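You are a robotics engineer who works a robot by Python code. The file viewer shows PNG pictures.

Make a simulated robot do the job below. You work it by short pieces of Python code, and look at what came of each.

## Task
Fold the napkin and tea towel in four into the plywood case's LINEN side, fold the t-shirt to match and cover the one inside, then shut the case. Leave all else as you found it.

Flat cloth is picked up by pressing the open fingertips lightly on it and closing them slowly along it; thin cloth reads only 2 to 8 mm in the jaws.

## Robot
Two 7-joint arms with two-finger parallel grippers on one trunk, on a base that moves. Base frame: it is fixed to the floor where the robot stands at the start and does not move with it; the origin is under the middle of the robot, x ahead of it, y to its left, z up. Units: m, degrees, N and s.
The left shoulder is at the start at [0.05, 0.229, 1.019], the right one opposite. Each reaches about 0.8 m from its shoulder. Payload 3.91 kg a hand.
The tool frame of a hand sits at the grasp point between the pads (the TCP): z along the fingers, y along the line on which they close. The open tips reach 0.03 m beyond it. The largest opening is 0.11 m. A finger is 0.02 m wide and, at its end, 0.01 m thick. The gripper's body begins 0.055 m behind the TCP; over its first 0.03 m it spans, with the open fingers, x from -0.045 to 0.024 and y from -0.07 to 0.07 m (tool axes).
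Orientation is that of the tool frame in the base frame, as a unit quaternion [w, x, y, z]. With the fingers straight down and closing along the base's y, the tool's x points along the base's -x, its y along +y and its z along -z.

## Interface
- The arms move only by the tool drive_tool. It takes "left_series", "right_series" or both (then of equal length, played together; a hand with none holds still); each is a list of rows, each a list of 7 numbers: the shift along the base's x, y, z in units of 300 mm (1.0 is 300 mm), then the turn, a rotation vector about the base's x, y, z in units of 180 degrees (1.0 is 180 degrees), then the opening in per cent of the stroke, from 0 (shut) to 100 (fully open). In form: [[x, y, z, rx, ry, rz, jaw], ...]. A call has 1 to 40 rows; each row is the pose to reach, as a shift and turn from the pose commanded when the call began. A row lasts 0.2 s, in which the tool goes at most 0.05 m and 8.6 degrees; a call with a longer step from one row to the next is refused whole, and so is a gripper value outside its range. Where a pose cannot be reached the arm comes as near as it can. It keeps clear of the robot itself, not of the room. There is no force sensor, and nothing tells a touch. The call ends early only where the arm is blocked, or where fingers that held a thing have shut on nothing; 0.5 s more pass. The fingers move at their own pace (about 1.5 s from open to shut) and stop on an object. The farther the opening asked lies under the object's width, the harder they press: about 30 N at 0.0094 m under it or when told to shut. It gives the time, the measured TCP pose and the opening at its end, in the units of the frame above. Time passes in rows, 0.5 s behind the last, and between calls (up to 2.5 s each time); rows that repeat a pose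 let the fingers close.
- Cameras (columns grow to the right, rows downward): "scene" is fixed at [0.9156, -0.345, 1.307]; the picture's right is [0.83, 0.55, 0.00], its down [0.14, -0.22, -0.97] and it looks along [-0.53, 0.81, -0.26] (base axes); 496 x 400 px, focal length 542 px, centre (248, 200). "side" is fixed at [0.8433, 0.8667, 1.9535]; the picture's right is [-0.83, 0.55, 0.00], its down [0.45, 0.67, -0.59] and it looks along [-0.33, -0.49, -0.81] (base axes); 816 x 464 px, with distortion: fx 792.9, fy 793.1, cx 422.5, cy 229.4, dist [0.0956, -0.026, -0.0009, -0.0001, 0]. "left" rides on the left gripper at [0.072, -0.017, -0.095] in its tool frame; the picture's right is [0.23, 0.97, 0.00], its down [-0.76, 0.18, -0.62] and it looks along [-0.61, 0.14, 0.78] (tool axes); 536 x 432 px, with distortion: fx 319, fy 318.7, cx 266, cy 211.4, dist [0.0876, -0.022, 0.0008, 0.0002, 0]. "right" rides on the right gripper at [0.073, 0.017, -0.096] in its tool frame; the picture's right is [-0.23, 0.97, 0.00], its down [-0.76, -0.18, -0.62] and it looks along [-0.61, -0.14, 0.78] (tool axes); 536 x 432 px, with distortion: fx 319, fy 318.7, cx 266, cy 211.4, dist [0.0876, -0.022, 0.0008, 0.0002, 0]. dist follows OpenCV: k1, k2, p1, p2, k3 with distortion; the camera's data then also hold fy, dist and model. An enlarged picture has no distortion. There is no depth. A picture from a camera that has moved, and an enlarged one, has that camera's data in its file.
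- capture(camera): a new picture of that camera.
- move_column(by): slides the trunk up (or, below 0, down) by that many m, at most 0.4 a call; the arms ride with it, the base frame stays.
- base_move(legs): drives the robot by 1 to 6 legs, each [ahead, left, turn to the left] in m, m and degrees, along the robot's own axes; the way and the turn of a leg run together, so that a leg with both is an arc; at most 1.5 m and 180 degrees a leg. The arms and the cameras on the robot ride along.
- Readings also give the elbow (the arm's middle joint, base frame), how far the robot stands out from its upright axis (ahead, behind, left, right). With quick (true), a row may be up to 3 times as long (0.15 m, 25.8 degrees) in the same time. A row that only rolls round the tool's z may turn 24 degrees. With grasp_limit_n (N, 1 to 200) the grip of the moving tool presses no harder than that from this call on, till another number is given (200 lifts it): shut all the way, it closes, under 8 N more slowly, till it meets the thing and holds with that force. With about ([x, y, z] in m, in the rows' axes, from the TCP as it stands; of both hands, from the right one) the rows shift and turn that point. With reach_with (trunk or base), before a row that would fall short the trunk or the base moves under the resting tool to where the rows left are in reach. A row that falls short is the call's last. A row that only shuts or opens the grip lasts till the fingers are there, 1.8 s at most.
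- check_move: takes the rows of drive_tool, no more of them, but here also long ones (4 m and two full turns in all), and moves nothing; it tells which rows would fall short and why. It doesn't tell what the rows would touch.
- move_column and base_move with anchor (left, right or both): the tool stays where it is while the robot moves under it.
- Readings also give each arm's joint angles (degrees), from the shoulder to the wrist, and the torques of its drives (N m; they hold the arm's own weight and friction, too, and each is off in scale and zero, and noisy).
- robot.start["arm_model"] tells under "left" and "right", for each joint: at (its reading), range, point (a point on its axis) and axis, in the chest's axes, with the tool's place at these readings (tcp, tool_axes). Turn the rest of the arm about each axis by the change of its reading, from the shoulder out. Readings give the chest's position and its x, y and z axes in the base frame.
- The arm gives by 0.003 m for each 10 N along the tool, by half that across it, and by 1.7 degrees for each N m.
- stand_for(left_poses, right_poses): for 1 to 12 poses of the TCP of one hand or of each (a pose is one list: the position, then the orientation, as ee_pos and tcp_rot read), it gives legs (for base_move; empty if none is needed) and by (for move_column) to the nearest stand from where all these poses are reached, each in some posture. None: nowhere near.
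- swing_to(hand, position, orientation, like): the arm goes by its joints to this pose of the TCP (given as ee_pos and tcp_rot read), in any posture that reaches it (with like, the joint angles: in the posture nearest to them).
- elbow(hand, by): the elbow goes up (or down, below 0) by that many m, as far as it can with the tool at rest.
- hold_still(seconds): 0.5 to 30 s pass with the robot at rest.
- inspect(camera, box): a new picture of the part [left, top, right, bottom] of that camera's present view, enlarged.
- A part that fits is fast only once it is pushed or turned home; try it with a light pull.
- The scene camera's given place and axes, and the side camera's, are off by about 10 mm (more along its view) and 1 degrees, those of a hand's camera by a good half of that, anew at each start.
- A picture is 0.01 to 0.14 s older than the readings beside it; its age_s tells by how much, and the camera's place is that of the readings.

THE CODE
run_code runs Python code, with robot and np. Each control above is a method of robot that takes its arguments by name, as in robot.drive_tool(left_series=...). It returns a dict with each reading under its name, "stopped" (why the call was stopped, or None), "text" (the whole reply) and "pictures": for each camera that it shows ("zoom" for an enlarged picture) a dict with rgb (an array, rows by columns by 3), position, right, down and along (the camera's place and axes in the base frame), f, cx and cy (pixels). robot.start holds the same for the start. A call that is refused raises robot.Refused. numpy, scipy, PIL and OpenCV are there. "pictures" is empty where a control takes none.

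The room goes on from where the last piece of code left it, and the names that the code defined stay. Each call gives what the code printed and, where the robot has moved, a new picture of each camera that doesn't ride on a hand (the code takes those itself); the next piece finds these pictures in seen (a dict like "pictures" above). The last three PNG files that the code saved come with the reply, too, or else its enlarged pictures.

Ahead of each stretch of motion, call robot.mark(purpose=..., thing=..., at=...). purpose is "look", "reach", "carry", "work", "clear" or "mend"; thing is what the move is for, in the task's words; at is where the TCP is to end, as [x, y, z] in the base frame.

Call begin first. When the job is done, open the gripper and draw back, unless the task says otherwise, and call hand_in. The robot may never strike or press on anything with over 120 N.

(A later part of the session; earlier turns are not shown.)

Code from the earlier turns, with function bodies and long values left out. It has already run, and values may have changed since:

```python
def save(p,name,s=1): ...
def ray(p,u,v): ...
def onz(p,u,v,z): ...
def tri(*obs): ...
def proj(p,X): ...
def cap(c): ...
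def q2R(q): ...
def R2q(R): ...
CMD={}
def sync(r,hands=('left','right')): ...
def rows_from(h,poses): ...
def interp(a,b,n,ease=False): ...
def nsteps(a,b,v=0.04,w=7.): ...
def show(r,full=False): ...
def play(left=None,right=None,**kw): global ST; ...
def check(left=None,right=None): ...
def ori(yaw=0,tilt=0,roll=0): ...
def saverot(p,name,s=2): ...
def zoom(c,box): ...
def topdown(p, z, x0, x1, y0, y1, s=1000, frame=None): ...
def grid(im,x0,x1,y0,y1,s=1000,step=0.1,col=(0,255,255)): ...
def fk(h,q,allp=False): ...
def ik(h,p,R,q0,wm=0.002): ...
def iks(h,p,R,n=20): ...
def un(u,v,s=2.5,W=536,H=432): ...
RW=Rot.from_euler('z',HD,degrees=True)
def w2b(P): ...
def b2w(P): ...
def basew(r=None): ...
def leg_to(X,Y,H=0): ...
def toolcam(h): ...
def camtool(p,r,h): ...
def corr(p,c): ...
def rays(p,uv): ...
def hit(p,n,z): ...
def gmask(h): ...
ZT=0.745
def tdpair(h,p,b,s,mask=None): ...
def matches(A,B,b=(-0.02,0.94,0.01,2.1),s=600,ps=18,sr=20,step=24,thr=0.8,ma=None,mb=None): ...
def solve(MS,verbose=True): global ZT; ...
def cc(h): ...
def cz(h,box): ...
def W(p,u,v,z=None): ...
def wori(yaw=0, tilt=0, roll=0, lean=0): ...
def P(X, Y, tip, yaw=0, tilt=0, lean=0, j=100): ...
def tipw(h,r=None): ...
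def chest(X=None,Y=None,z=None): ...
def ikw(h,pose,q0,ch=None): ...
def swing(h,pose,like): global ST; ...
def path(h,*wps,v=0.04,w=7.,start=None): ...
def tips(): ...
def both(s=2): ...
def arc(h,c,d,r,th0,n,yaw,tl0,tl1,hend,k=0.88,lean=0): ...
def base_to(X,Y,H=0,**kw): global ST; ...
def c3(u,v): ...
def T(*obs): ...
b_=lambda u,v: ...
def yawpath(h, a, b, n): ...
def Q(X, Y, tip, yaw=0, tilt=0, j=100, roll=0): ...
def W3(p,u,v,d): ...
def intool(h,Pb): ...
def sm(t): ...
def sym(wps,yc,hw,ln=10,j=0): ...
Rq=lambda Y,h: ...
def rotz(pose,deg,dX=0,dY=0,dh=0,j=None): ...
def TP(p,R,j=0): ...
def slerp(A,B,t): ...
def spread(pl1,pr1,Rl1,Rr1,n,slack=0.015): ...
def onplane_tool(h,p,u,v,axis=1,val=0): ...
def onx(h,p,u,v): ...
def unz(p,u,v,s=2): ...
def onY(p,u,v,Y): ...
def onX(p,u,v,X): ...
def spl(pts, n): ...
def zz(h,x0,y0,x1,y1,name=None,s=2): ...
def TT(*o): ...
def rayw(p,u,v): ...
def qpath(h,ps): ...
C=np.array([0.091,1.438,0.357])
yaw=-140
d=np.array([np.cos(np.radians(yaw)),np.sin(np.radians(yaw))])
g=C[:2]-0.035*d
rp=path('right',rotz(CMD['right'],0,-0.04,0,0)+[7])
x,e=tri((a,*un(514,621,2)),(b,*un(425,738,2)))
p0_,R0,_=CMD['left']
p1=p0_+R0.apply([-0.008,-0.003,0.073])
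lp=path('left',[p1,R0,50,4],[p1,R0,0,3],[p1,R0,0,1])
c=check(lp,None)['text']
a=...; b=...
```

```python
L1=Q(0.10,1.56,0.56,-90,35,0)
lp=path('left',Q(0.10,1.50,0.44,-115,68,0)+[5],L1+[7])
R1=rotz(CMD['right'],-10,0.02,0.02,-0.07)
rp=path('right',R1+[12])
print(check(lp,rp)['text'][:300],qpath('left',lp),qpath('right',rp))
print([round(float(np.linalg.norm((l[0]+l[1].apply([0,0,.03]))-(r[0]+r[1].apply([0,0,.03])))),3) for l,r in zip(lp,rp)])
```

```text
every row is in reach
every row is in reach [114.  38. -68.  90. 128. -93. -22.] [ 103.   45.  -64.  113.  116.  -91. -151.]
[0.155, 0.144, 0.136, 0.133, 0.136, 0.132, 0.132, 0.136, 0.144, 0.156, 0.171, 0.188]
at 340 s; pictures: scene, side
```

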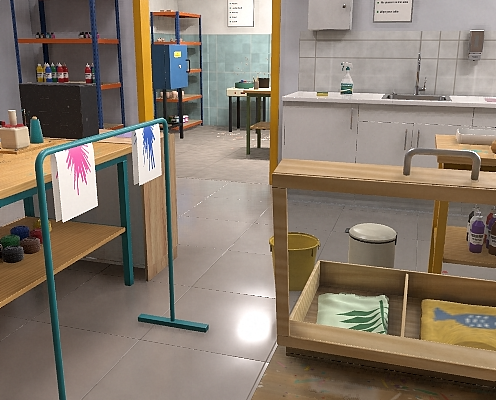

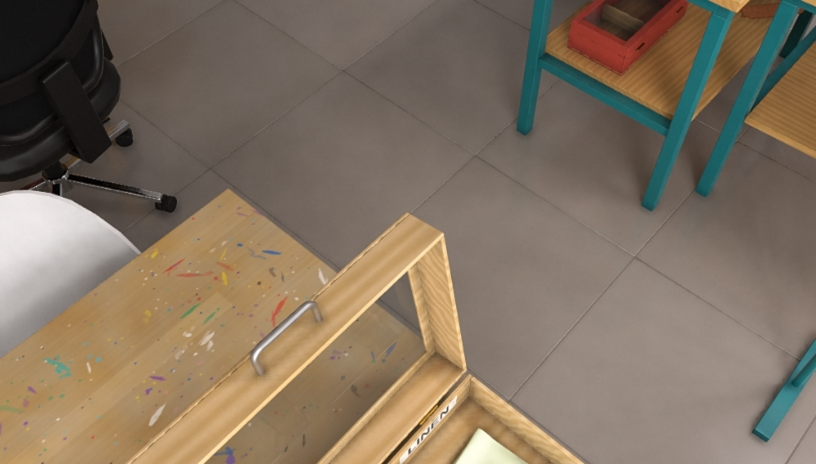

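```python
L1=Q(0.10,1.545,0.555,-90,35,0)
lp=path('left',Q(0.10,1.50,0.44,-115,68,0)+[5],L1+[7])
R2=rotz(R1,0,0,-0.02,0.03,j=45)
R3=Q(0.09,1.24,0.32,90,55,80)
rp=path('right',R1+[12],[R1[0],R1[1],35,1],R2+[2],R3+[19])
lp=lp+[L1]*3+path('left',Q(0.11,1.56,0.585,-90,35,0)+[10],start=L1)
c=check(lp,rp)['text'];print(c[:300],qpath('left',lp),qpath('right',rp))
if 'every row' in c:
    robot.mark(purpose='work',thing='t-shirt',at=list(lp[-1][0]))
    play(lp,rp); tips()
    a,b=both()
```

```text
every row is in reach
every row is in reach [117.  35. -69.  83. 129. -96. -24.] [ 28.  70. -16. 107. 126. -82. -63.]
t 348.6 stopped None base [1.7212, 1.4751, -74.5] chest z 1.2014
  left [1.9177, 1.0982, 1.3611] err [-0.0002  0.0008  0.0004] rerr 0.1 w 0.0029 q [113.9, 34.0, -63.6, 83.3, 126.3, -98.1, -21.7]
  right [1.5639, 1.0224, 1.0885] err [0.0004 0.0006 0.0001] rerr 0.2 w 0.0887 q [78.5, 82.4, -78.2, 107.0, 140.7, -70.5, -74.6]
tips L [0.1092 1.56   0.5854] R [0.0895 1.2405 0.3201] torq [11.47, -1.66, 3.79, -1.87, 0.14, 0.49, 0.11] [5.34, 1.79, 9.21, -0.23, 0.7, 0.32, 0.07]
at 349 s; pictures: scene, side, a.png, b.png
```

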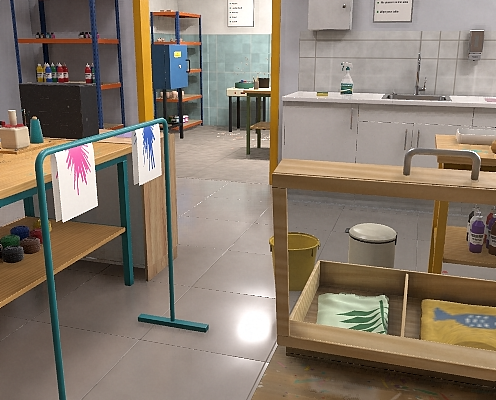

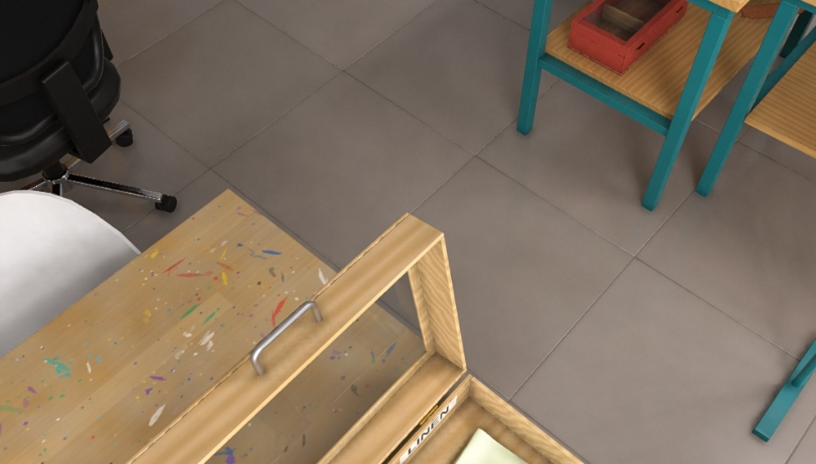

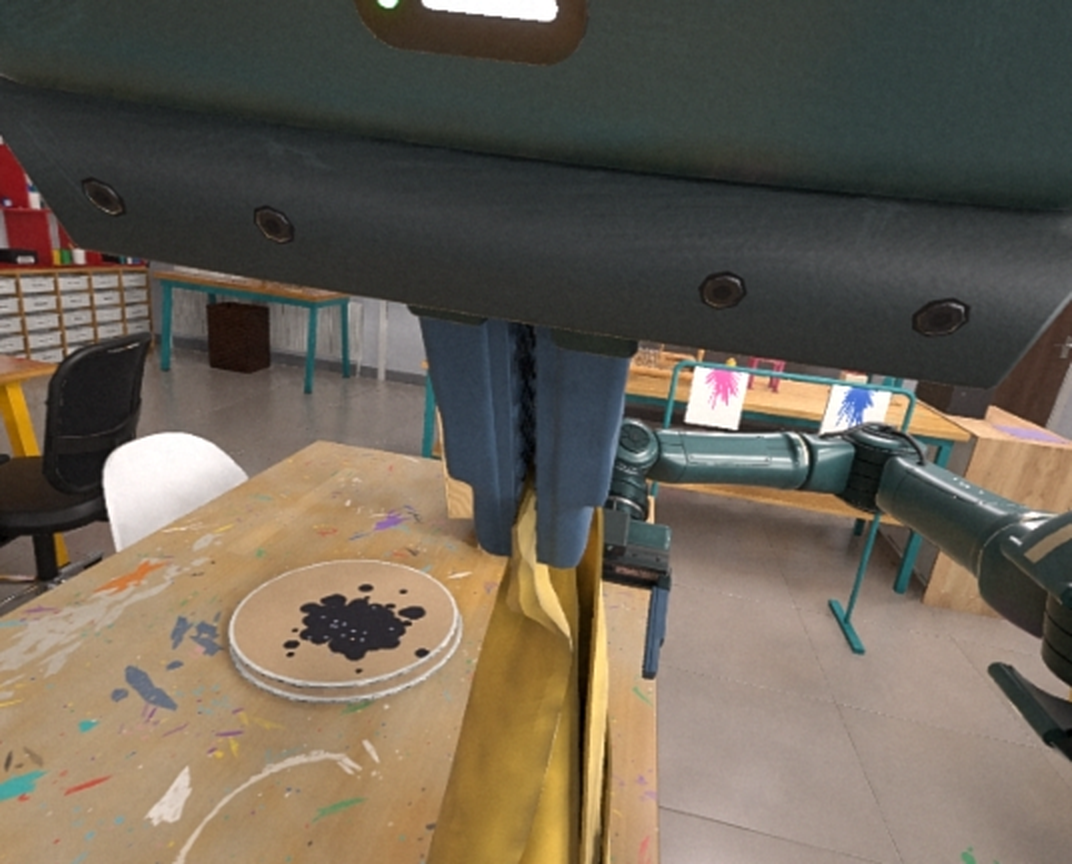

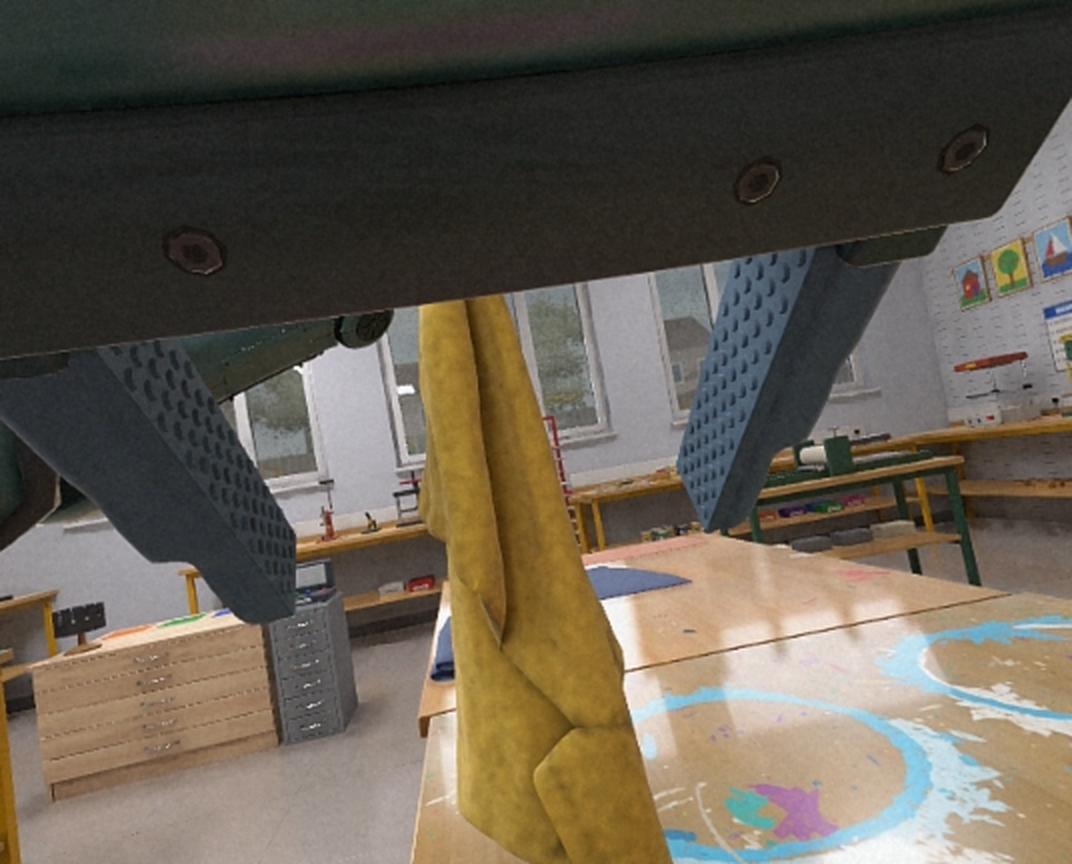

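```python
Z4=zz('right',340,280,680,700,'a.png'); Z5=zz('left',420,480,720,862,'b.png'); Z6=zz('right',400,560,720,862,'c.png')
```

```text
at 349 s; pictures: a.png, b.png, c.png
```

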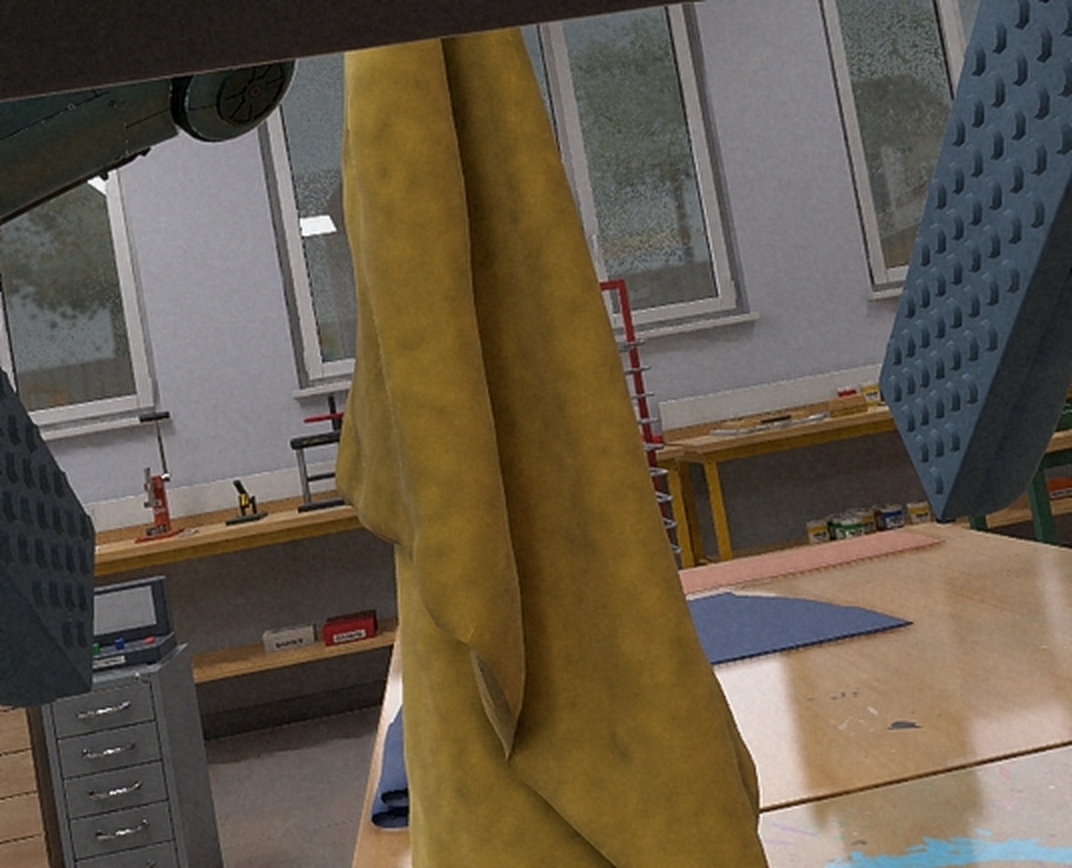

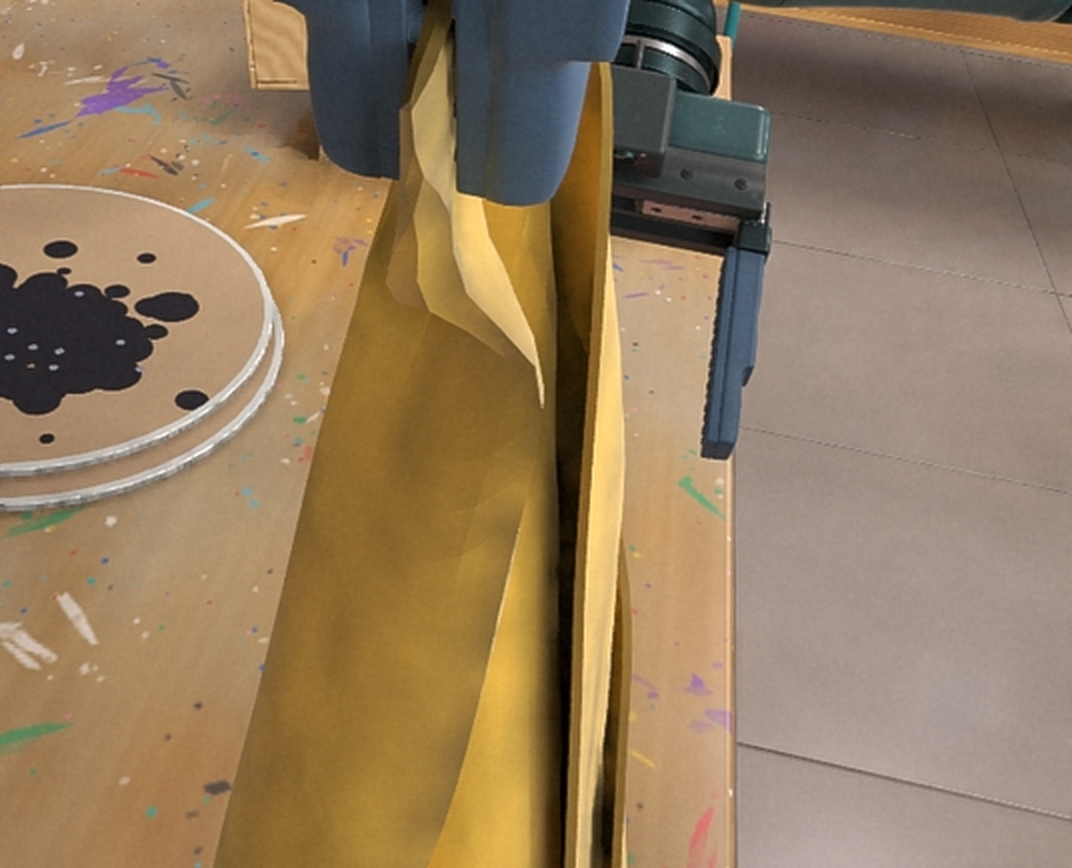

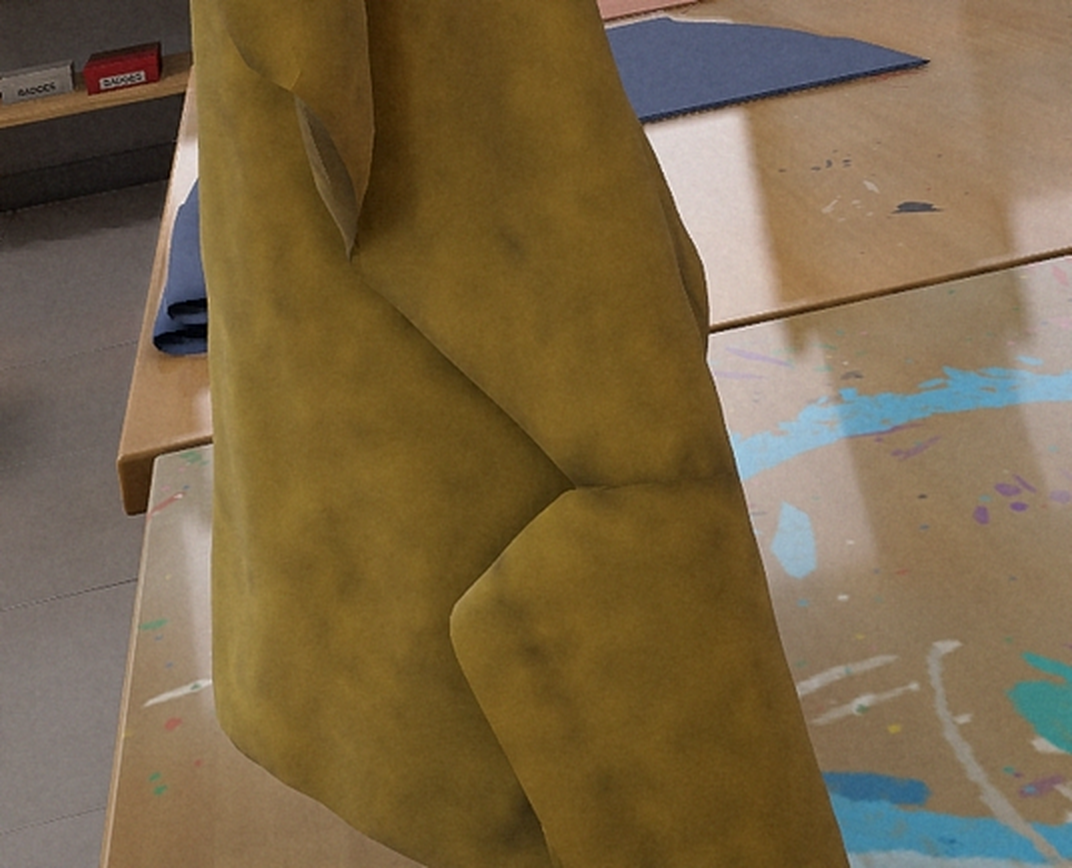

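```python
for yw,X in ((30,0.17),(50,0.17),(70,0.15)):
    lp=[Q(0.11+(X-0.11)*s,1.56+0.03*s,0.585-0.01*s,-90+(yw+90)*s,35,0) for s in np.linspace(0,1,22)[1:]]
    rp=path('right',Q(0.07,1.33,0.33,72,60,70)+[10])
    print(yw,check(lp,rp)['text'][:300],qpath('left',lp),qpath('right',rp))
```

```text
every row is in reach
30 every row is in reach [ 143.   17. -102.   85.  104. -101.   89.] [ 11.  64.  -1. 132. 106. -62. -31.]
every row is in reach
50 every row is in reach [ 145.    8. -110.   74.  109. -107.  102.] [ 11.  64.  -1. 132. 106. -62. -31.]
every row is in reach
70 every row is in reach [ 146.    1. -117.   66.  118. -115.  115.] [ 11.  64.  -1. 132. 106. -62. -31.]
at 349 s; pictures: scene, side
```

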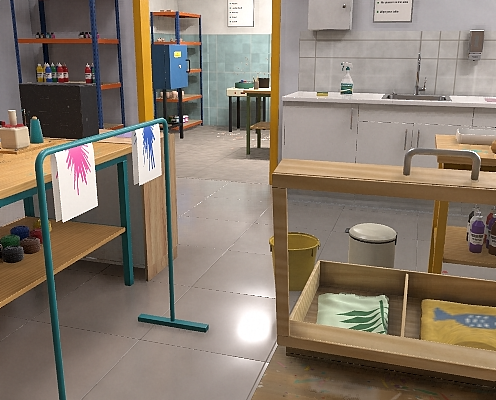

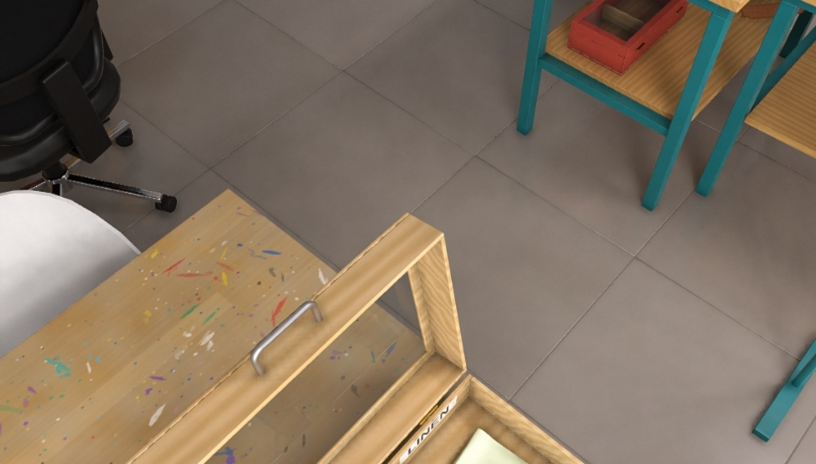

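```python
yw,X=50,0.17
lp=[Q(0.11+(X-0.11)*s,1.56+0.03*s,0.585,-90+(yw+90)*s,35,0) for s in np.linspace(0,1,20)[1:]]
rp=path('right',Q(0.07,1.34,0.33,72,60,70)+[19])
c=check(lp,rp)['text'];print(c[:200])
if 'every row' in c:
    robot.mark(purpose='reach',thing='t-shirt',at=list(w2b([0.13,1.50,ZT+0.33])))
    play(lp,rp); tips()
    a,b=both()
```

```text
every row is in reach
every row is in reach
t 353.3 stopped None base [1.7212, 1.4751, -74.5] chest z 1.2013
  left [1.9295, 1.0503, 1.3615] err [-0.0008  0.0003  0.0008] rerr 0.3 w 0.0029 q [146.1, 7.0, -111.4, 71.9, 111.0, -107.8, 99.6]
  right [1.6528, 1.0759, 1.0967] err [0.0003 0.0008 0.0005] rerr 0.3 w 0.0768 q [77.4, 85.0, -79.0, 132.7, 123.6, -37.8, -42.1]
tips L [0.1694 1.5894 0.5858] R [0.0691 1.3405 0.3304] torq [9.61, 3.13, 1.82, -4.57, -0.74, -0.2, 0.01] [4.42, 2.08, 8.06, -0.25, 0.45, 0.83, 0.04]
at 353 s; pictures: scene, side, a.png, b.png
```

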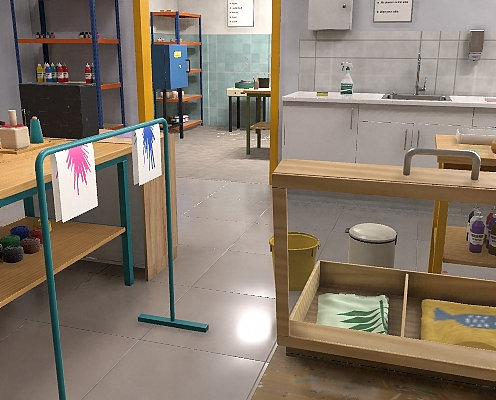

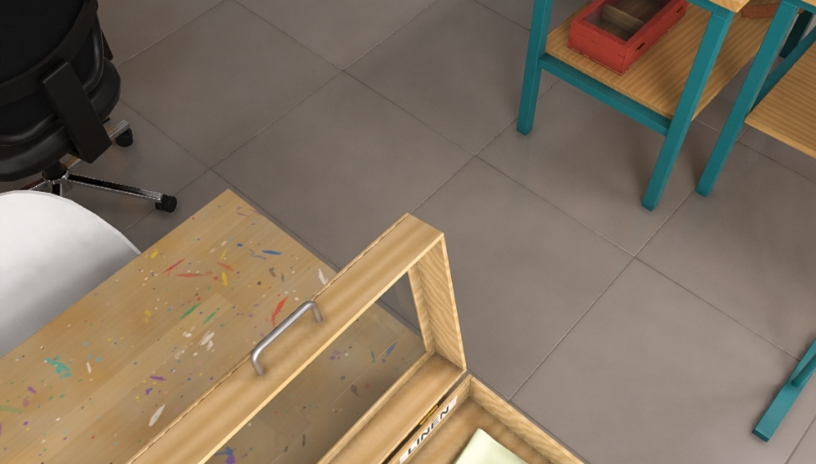

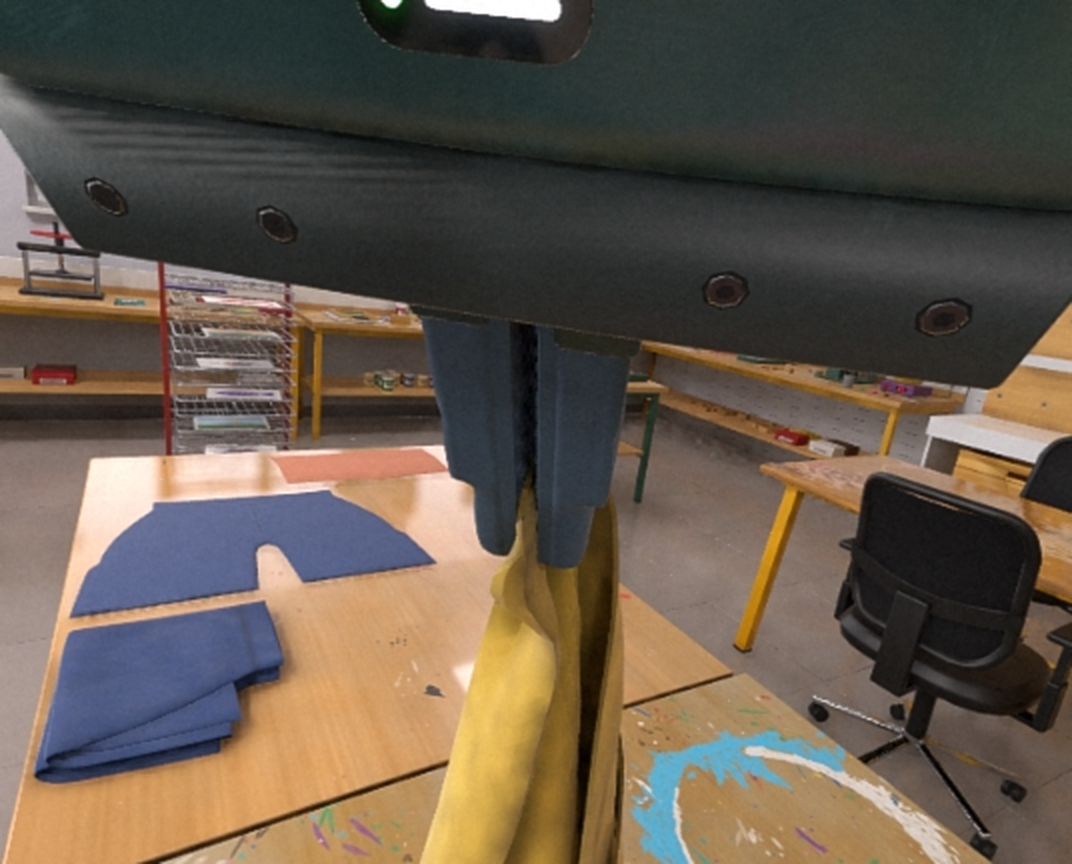

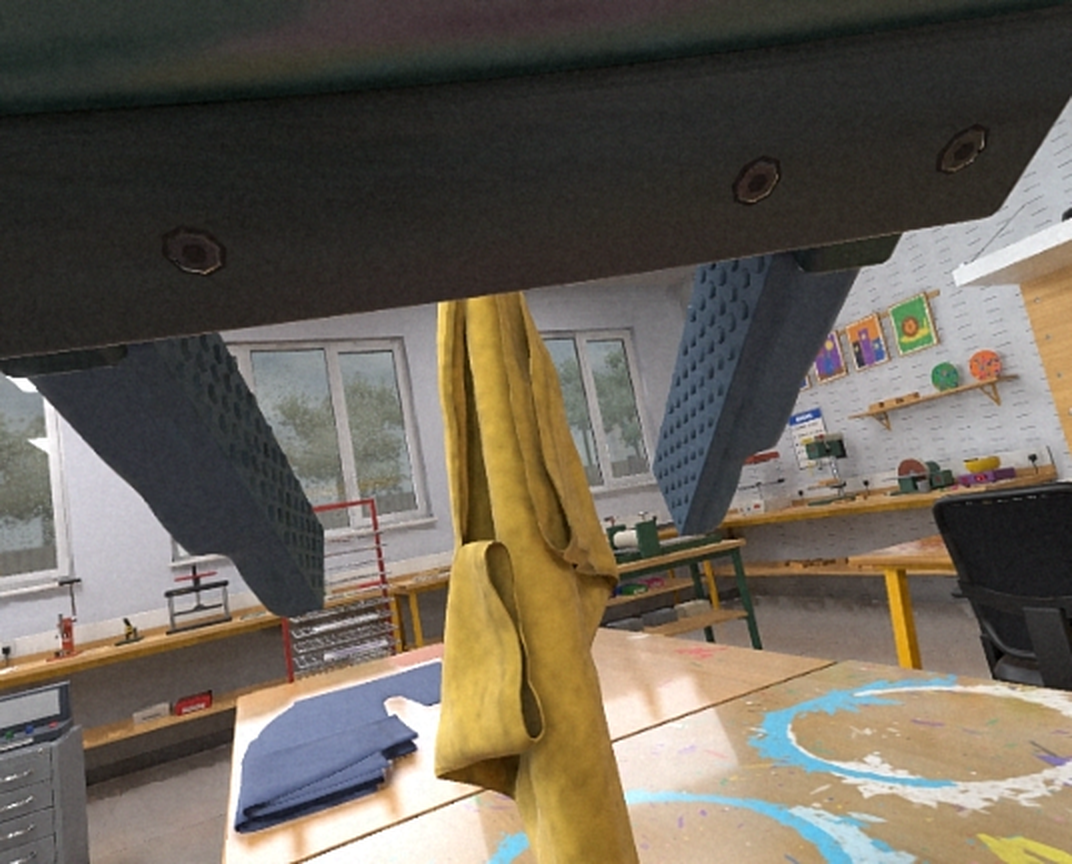

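```python
Z4=zz('right',440,380,720,680,'a.png'); Z5=zz('right',380,500,680,862,'b.png')
```

```text
at 355 s; pictures: a.png, b.png
```

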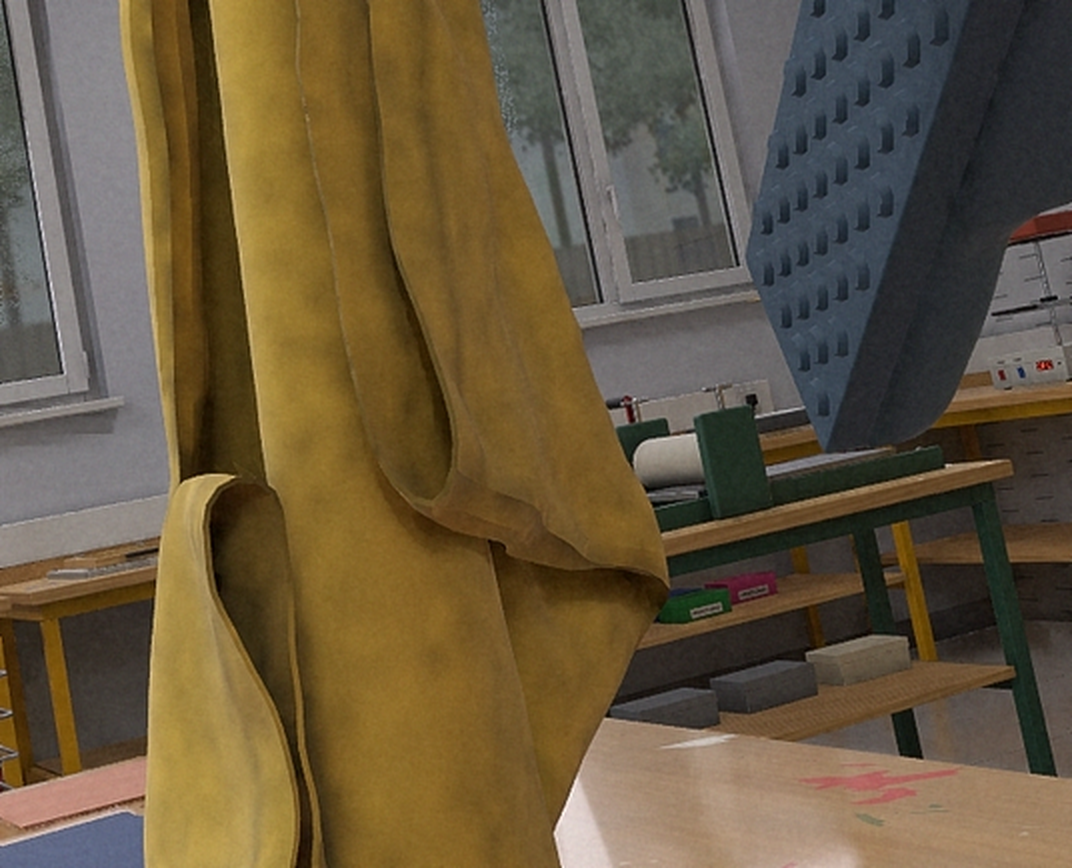

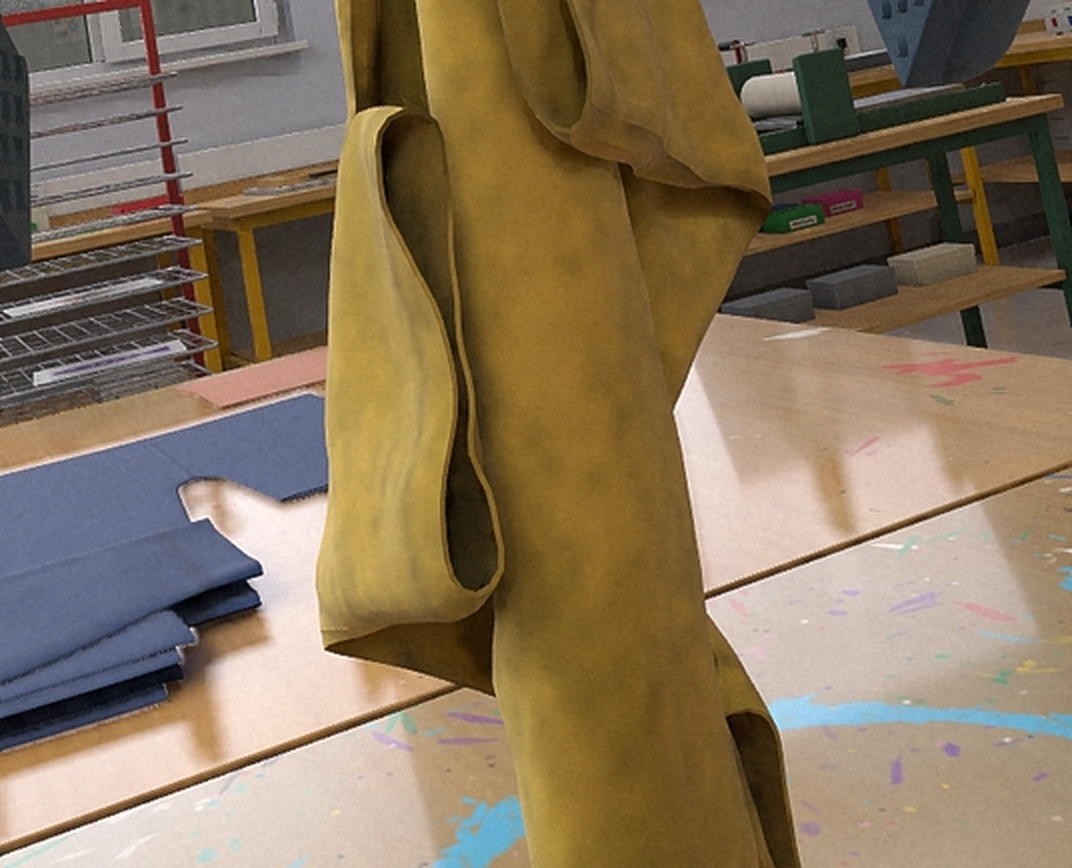

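```python
tl0=tipw('left')
lp=path('left',rotz(CMD['left'],8,0.045,-0.02,0)+[5])
rp=path('right',Q(0.115,1.42,0.335,58,72,60)+[5])
c=check(lp,rp)['text'];print(c[:300],qpath('left',lp),qpath('right',rp))
lp=path('left',rotz(CMD['left'],0,0.05,-0.02,0)+[5])
c=check(lp,rp)['text'];print(c[:300],qpath('left',lp),qpath('right',rp))
if 'every row' in c:
    play(lp,rp); tips(); tl1=tipw('left'); print(tl0,tl1)
    a,b=both()
```

```text
every row is in reach
every row is in reach [ 138.   -4. -112.   50.  105. -113.   97.] [ 39.  63. -45. 137.  63. -32.  11.]
every row is in reach
every row is in reach [ 138.   -0. -109.   55.  104. -109.   92.] [ 39.  63. -45. 137.  63. -32.  11.]
t 356.9 stopped None base [1.7212, 1.4751, -74.5] chest z 1.2022
  left [1.9244, 0.9978, 1.361] err [0.0003 0.0012 0.0003] rerr 0.4 w 0.0029 q [140.0, -0.9, -112.6, 55.5, 106.8, -107.4, 91.9]
  right [1.7409, 1.0599, 1.0958] err [0.0007 0.0003 0.0004] rerr 0.2 w 0.0648 q [72.2, 69.6, -82.0, 136.9, 51.3, -18.9, 29.8]
tips L [0.2188 1.5707 0.5853] R [0.1148 1.4208 0.3353] torq [11.64, 3.88, 1.38, -4.51, -0.67, -0.08, 0.05] [5.66, 2.39, 8.37, 1.09, -0.1, 1.02, 0.06]
[0.1694 1.5894 0.5858] [0.2188 1.5707 0.5853]
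at 357 s; pictures: scene, side, a.png, b.png
```

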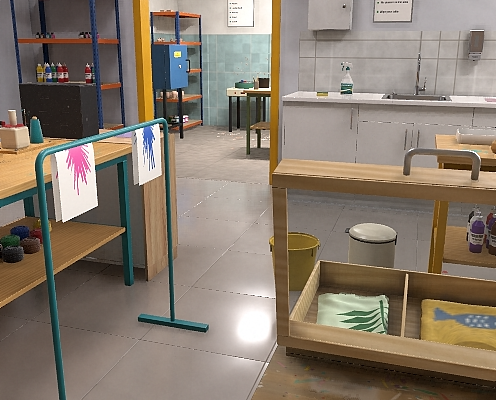

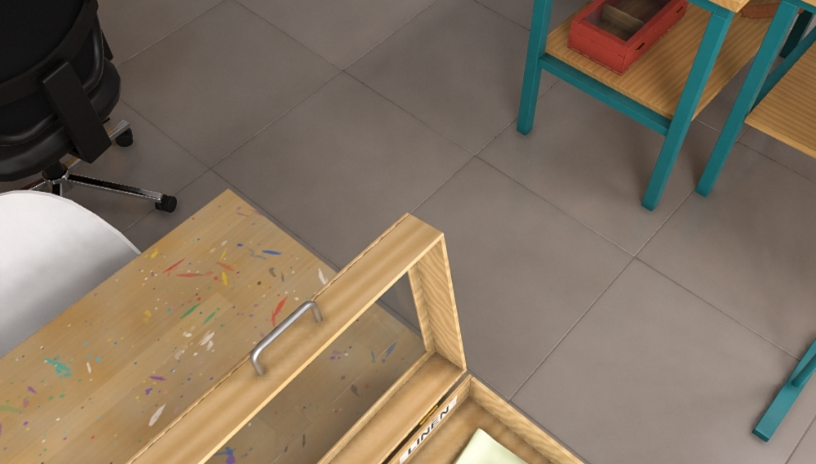

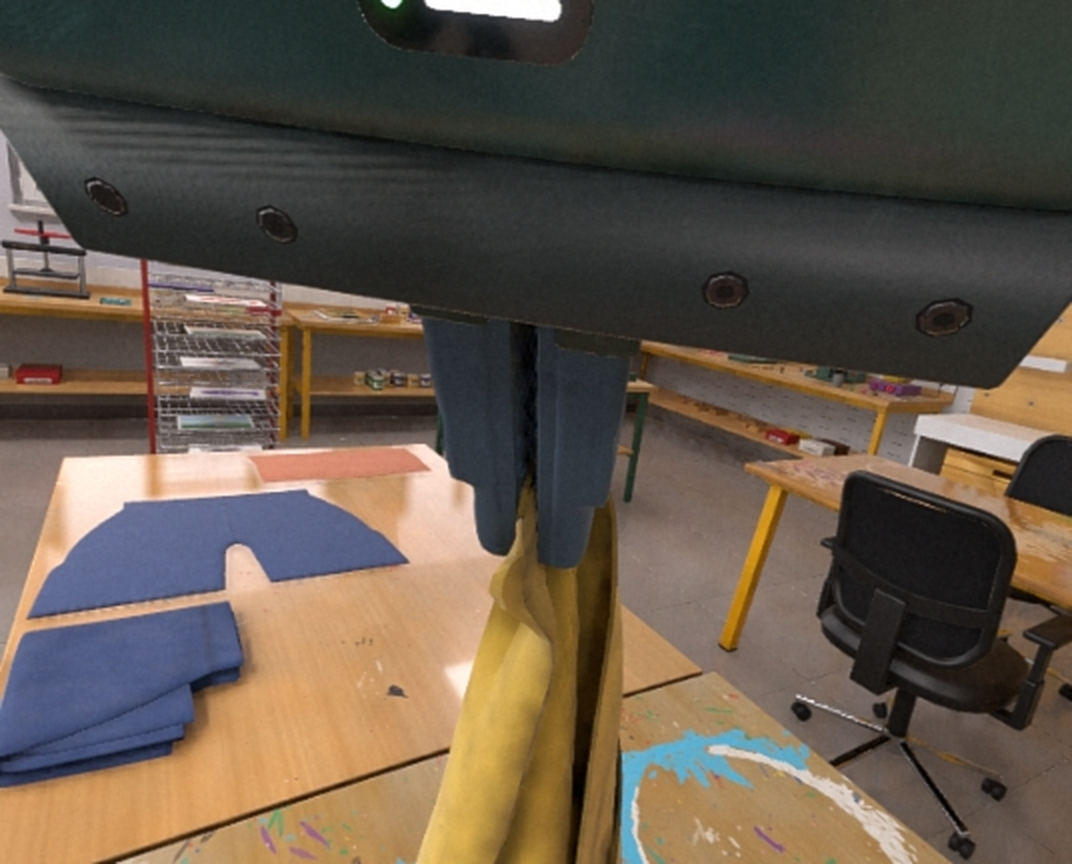

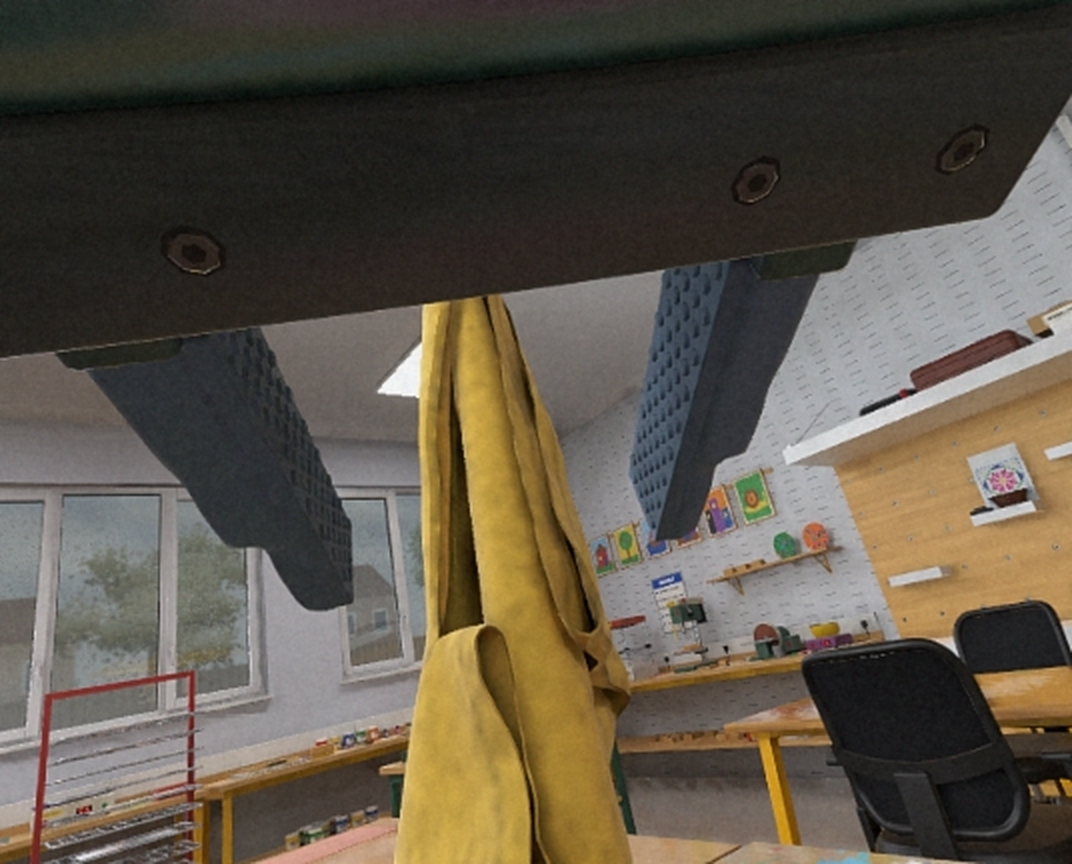

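```python
Z7=zz('right',460,480,700,760,'a.png')
```

```text
at 360 s; pictures: a.png
```

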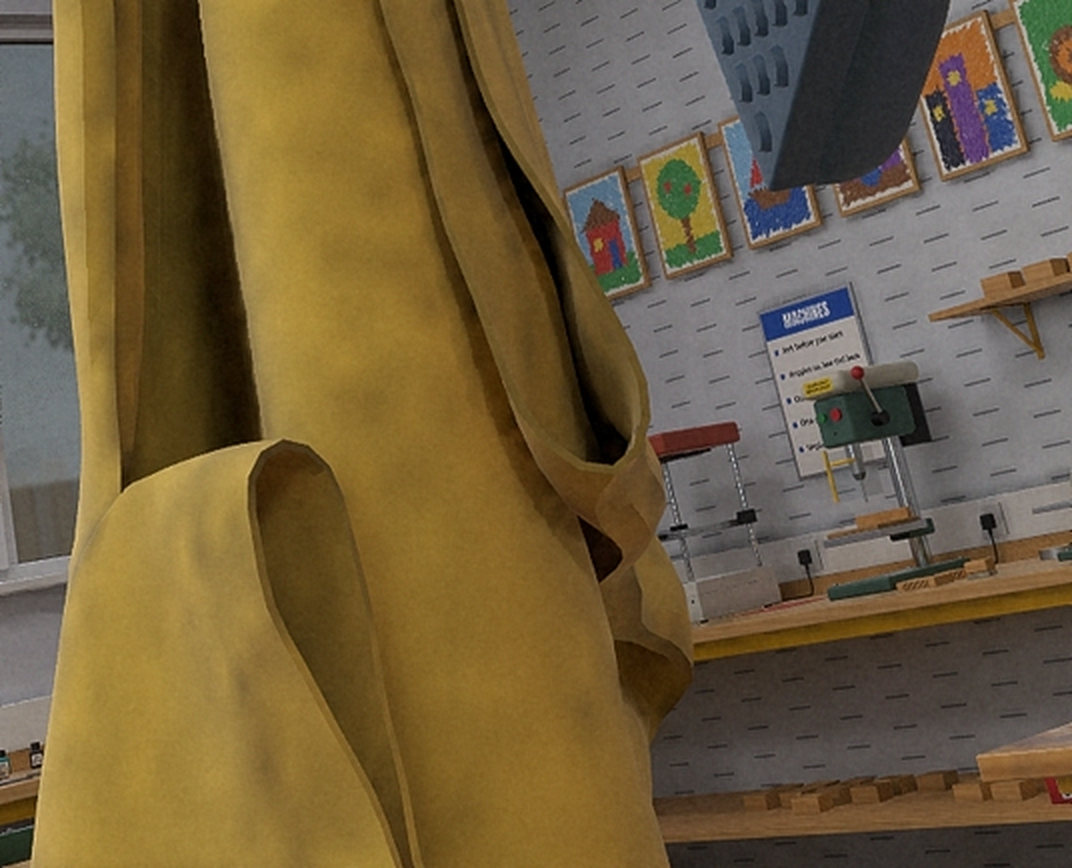

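```python
def shifted(p,dw):
    q=dict(p); q['position']=list(np.array(p['position'])+RW.apply(dw)); return q
Z4s=shifted(Z4,np.array(tl1)-np.array(tl0))
print('corner',TT((Z4s,432,508),(Z7,612,470)))
print('kink',TT((Z4s,668,585),(Z7,693,670)))
print('cuff top',TT((Z4s,228,476),(Z7,280,441)))
print('notch',TT((Z4s,505,552),(Z7,600,582)))
print('hem outer',TT((Z4s,456,455),(Z7,645,400)))
print('cam',rayw(Z7,*unz(Z7,612,470)))
```

```text
corner (array([0.2052, 1.4947, 0.3158]), np.float64(0.0004))
kink (array([0.315 , 1.6075, 0.2828]), np.float64(0.0021))
cuff top (array([0.1784, 1.5247, 0.3284]), np.float64(0.0004))
notch (array([0.2402, 1.5419, 0.303 ]), np.float64(0.0005))
hem outer (array([0.211 , 1.4924, 0.3237]), np.float64(0.0009))
cam (array([0.0344, 1.303 , 0.3025]), array([0.6649, 0.7452, 0.0506]))
at 360 s; pictures: none, as the robot has not moved
```

```python
C=np.array([0.205,1.495,0.316]); yaw=52; d=np.array([np.cos(np.radians(yaw)),np.sin(np.radians(yaw))])
g=C[:2]-0.028*d
rp=path('right',Q(*g,0.329,yaw,85,38)+[4])
c=check(None,rp)['text'];print(c[:300],qpath('right',rp))
if 'every row' in c:
    play(None,rp); tips()
    b=cc('right');saverot(b,'b.png',2)
    Z8=zz('right',340,420,680,760,'a.png')
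```

```text
every row is in reach
every row is in reach [ 32.  41. -44. 123.  40. -27.  14.]
t 361.1 stopped None base [1.7212, 1.4751, -74.5] chest z 1.2022
  left [1.9244, 0.9979, 1.3612] err [0.0003 0.0013 0.0005] rerr 0.3 w 0.0029 q [140.0, -0.9, -112.6, 55.5, 106.8, -107.4, 91.9]
  right [1.8108, 1.0065, 1.0828] err [ 0.0007 -0.0001  0.    ] rerr 0.3 w 0.0413 q [48.0, 49.0, -62.9, 123.1, 18.2, -19.2, 46.0]
tips L [0.2187 1.5707 0.5855] R [0.188  1.4736 0.3291] torq [10.99, 3.43, 1.59, -4.64, -0.67, -0.08, 0.05] [6.42, 3.12, 8.98, 2.92, -0.36, 0.84, 0.09]
at 362 s; pictures: scene, side, b.png, a.png
```

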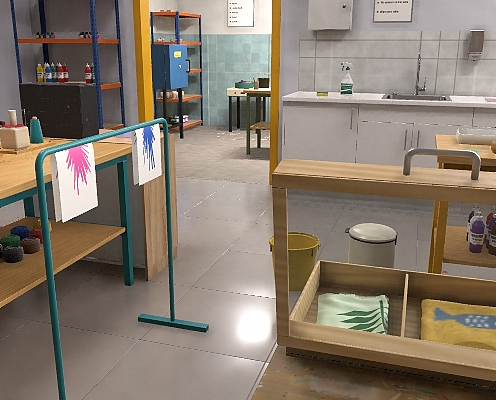

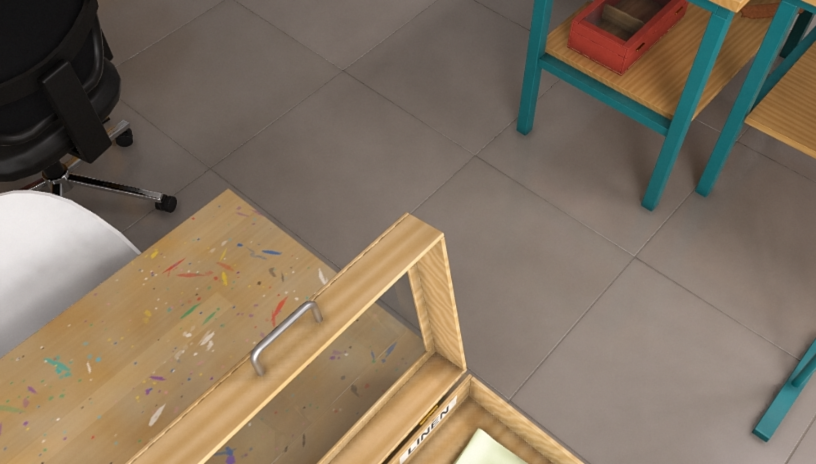

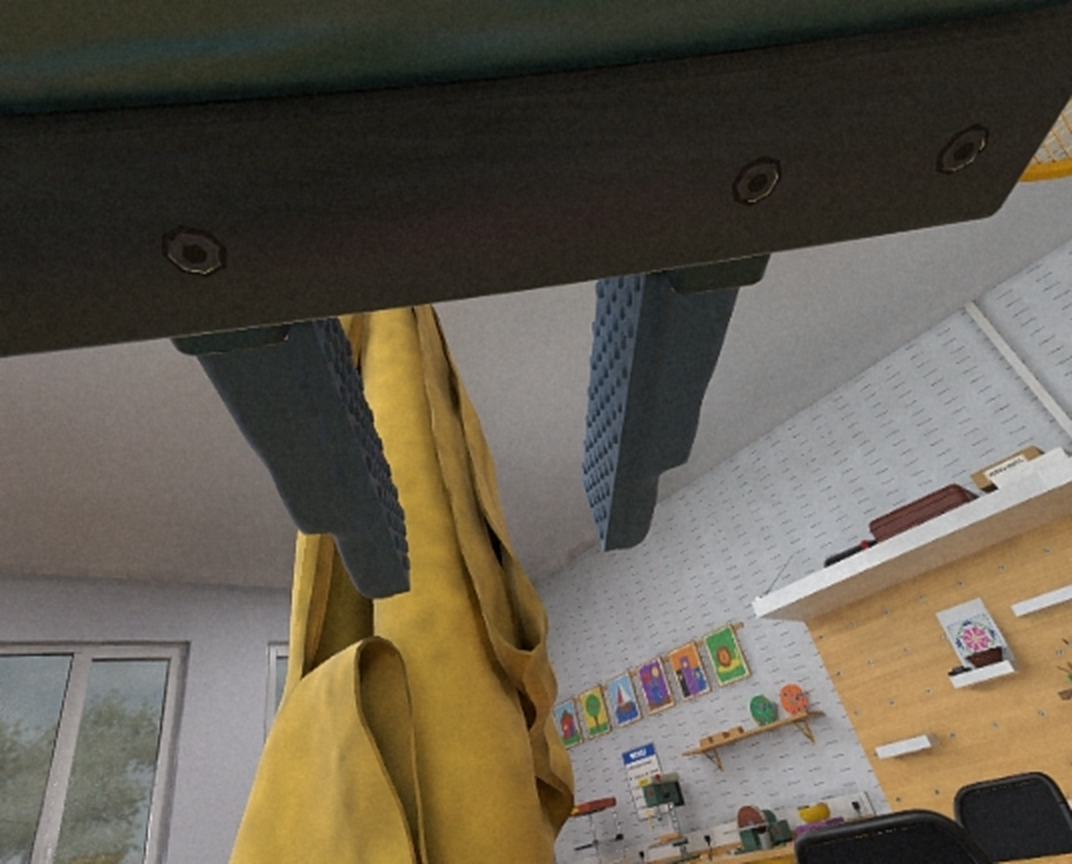

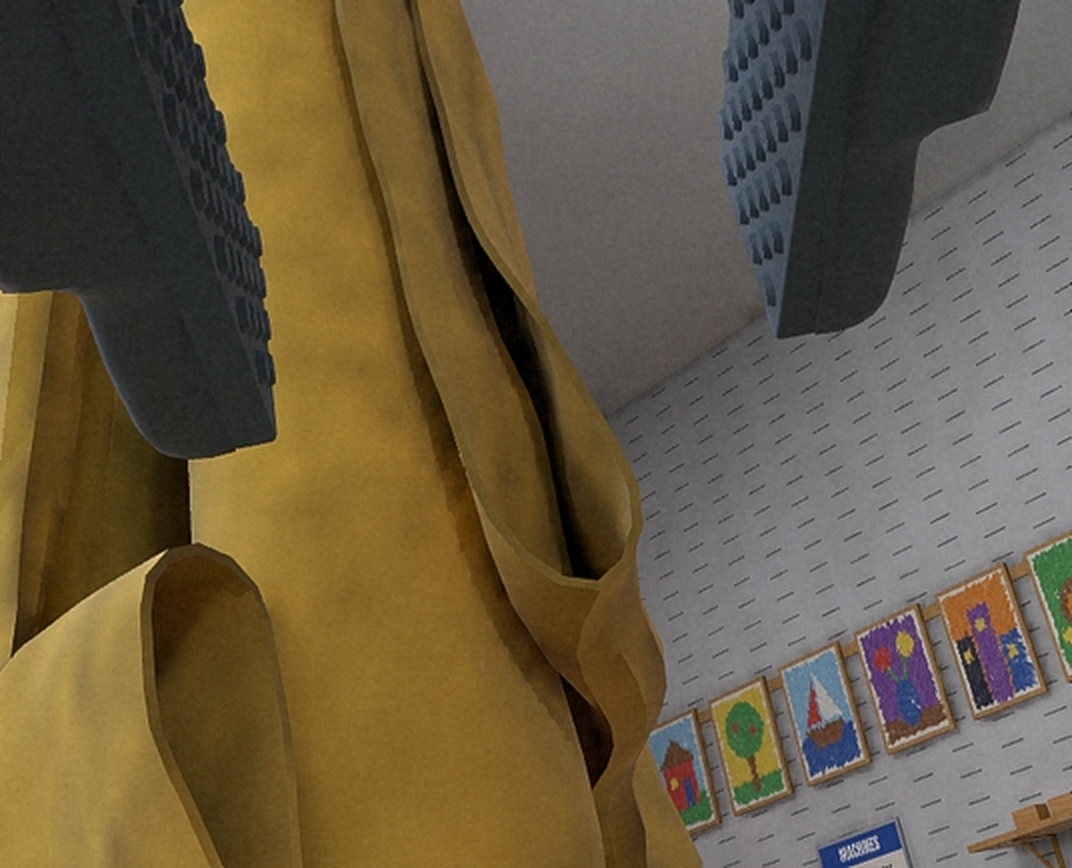

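```python
for nm,p7,p8 in (('corner',(612,470),(597,588)),('outer',(645,400),(637,495)),('notch',(600,582),(594,790)),('cuff',(280,441),(194,545))):
    x,e=tri((Z7,*unz(Z7,*p7)),(Z8,*unz(Z8,*p8)));print(nm,np.round(b2w(x)-[0,0,ZT],4),np.round(e,4),intool('right',x))
```

```text
corner [0.2238 1.5128 0.3168] [0.0017 0.0017] [ 0.0076 -0.0042  0.0838]
outer [0.2249 1.5044 0.3242] [0.0017 0.0017] [ 0.0008 -0.0102  0.0772]
notch [0.2463 1.5466 0.3036] [0.0016 0.0016] [ 0.0173 -0.0013  0.1252]
cuff [0.1893 1.5381 0.3302] [0.0018 0.0018] [-0.0053  0.0386  0.0814]
at 362 s; pictures: none, as the robot has not moved
```

```python
p0_,R0,_=CMD['right']
p1=p0_+R0.apply([-0.006,-0.003,0.080])
rp=path('right',[p1,R0,34,4],[p1,R0,0,2],[p1,R0,0,1])
c=check(None,rp)['text'];print(c[:200])
if 'every row' in c:
    play(None,rp); tips()
    a,b=both()
```

```text
every row is in reach
every row is in reach
t 369.6 stopped None base [1.7212, 1.4751, -74.5] chest z 1.2004
  left [1.9244, 0.9978, 1.3611] err [0.0003 0.0012 0.0004] rerr 0.3 w 0.0029 q [140.1, -1.0, -112.6, 55.1, 106.8, -107.6, 91.6]
  right [1.8836, 0.9732, 1.0818] err [0.0007 0.0005 0.    ] rerr 0.5 w 0.0029 q [55.8, 35.0, -67.7, 109.2, 19.2, -20.8, 44.3]
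tips L [0.2188 1.5707 0.5854] R [0.2391 1.5352 0.3278] torq [11.14, 3.54, 1.54, -4.75, -0.7, -0.09, 0.06] [8.65, 0.54, 9.46, 2.94, -0.24, 0.96, 0.05]
at 370 s; pictures: scene, side, a.png, b.png
```

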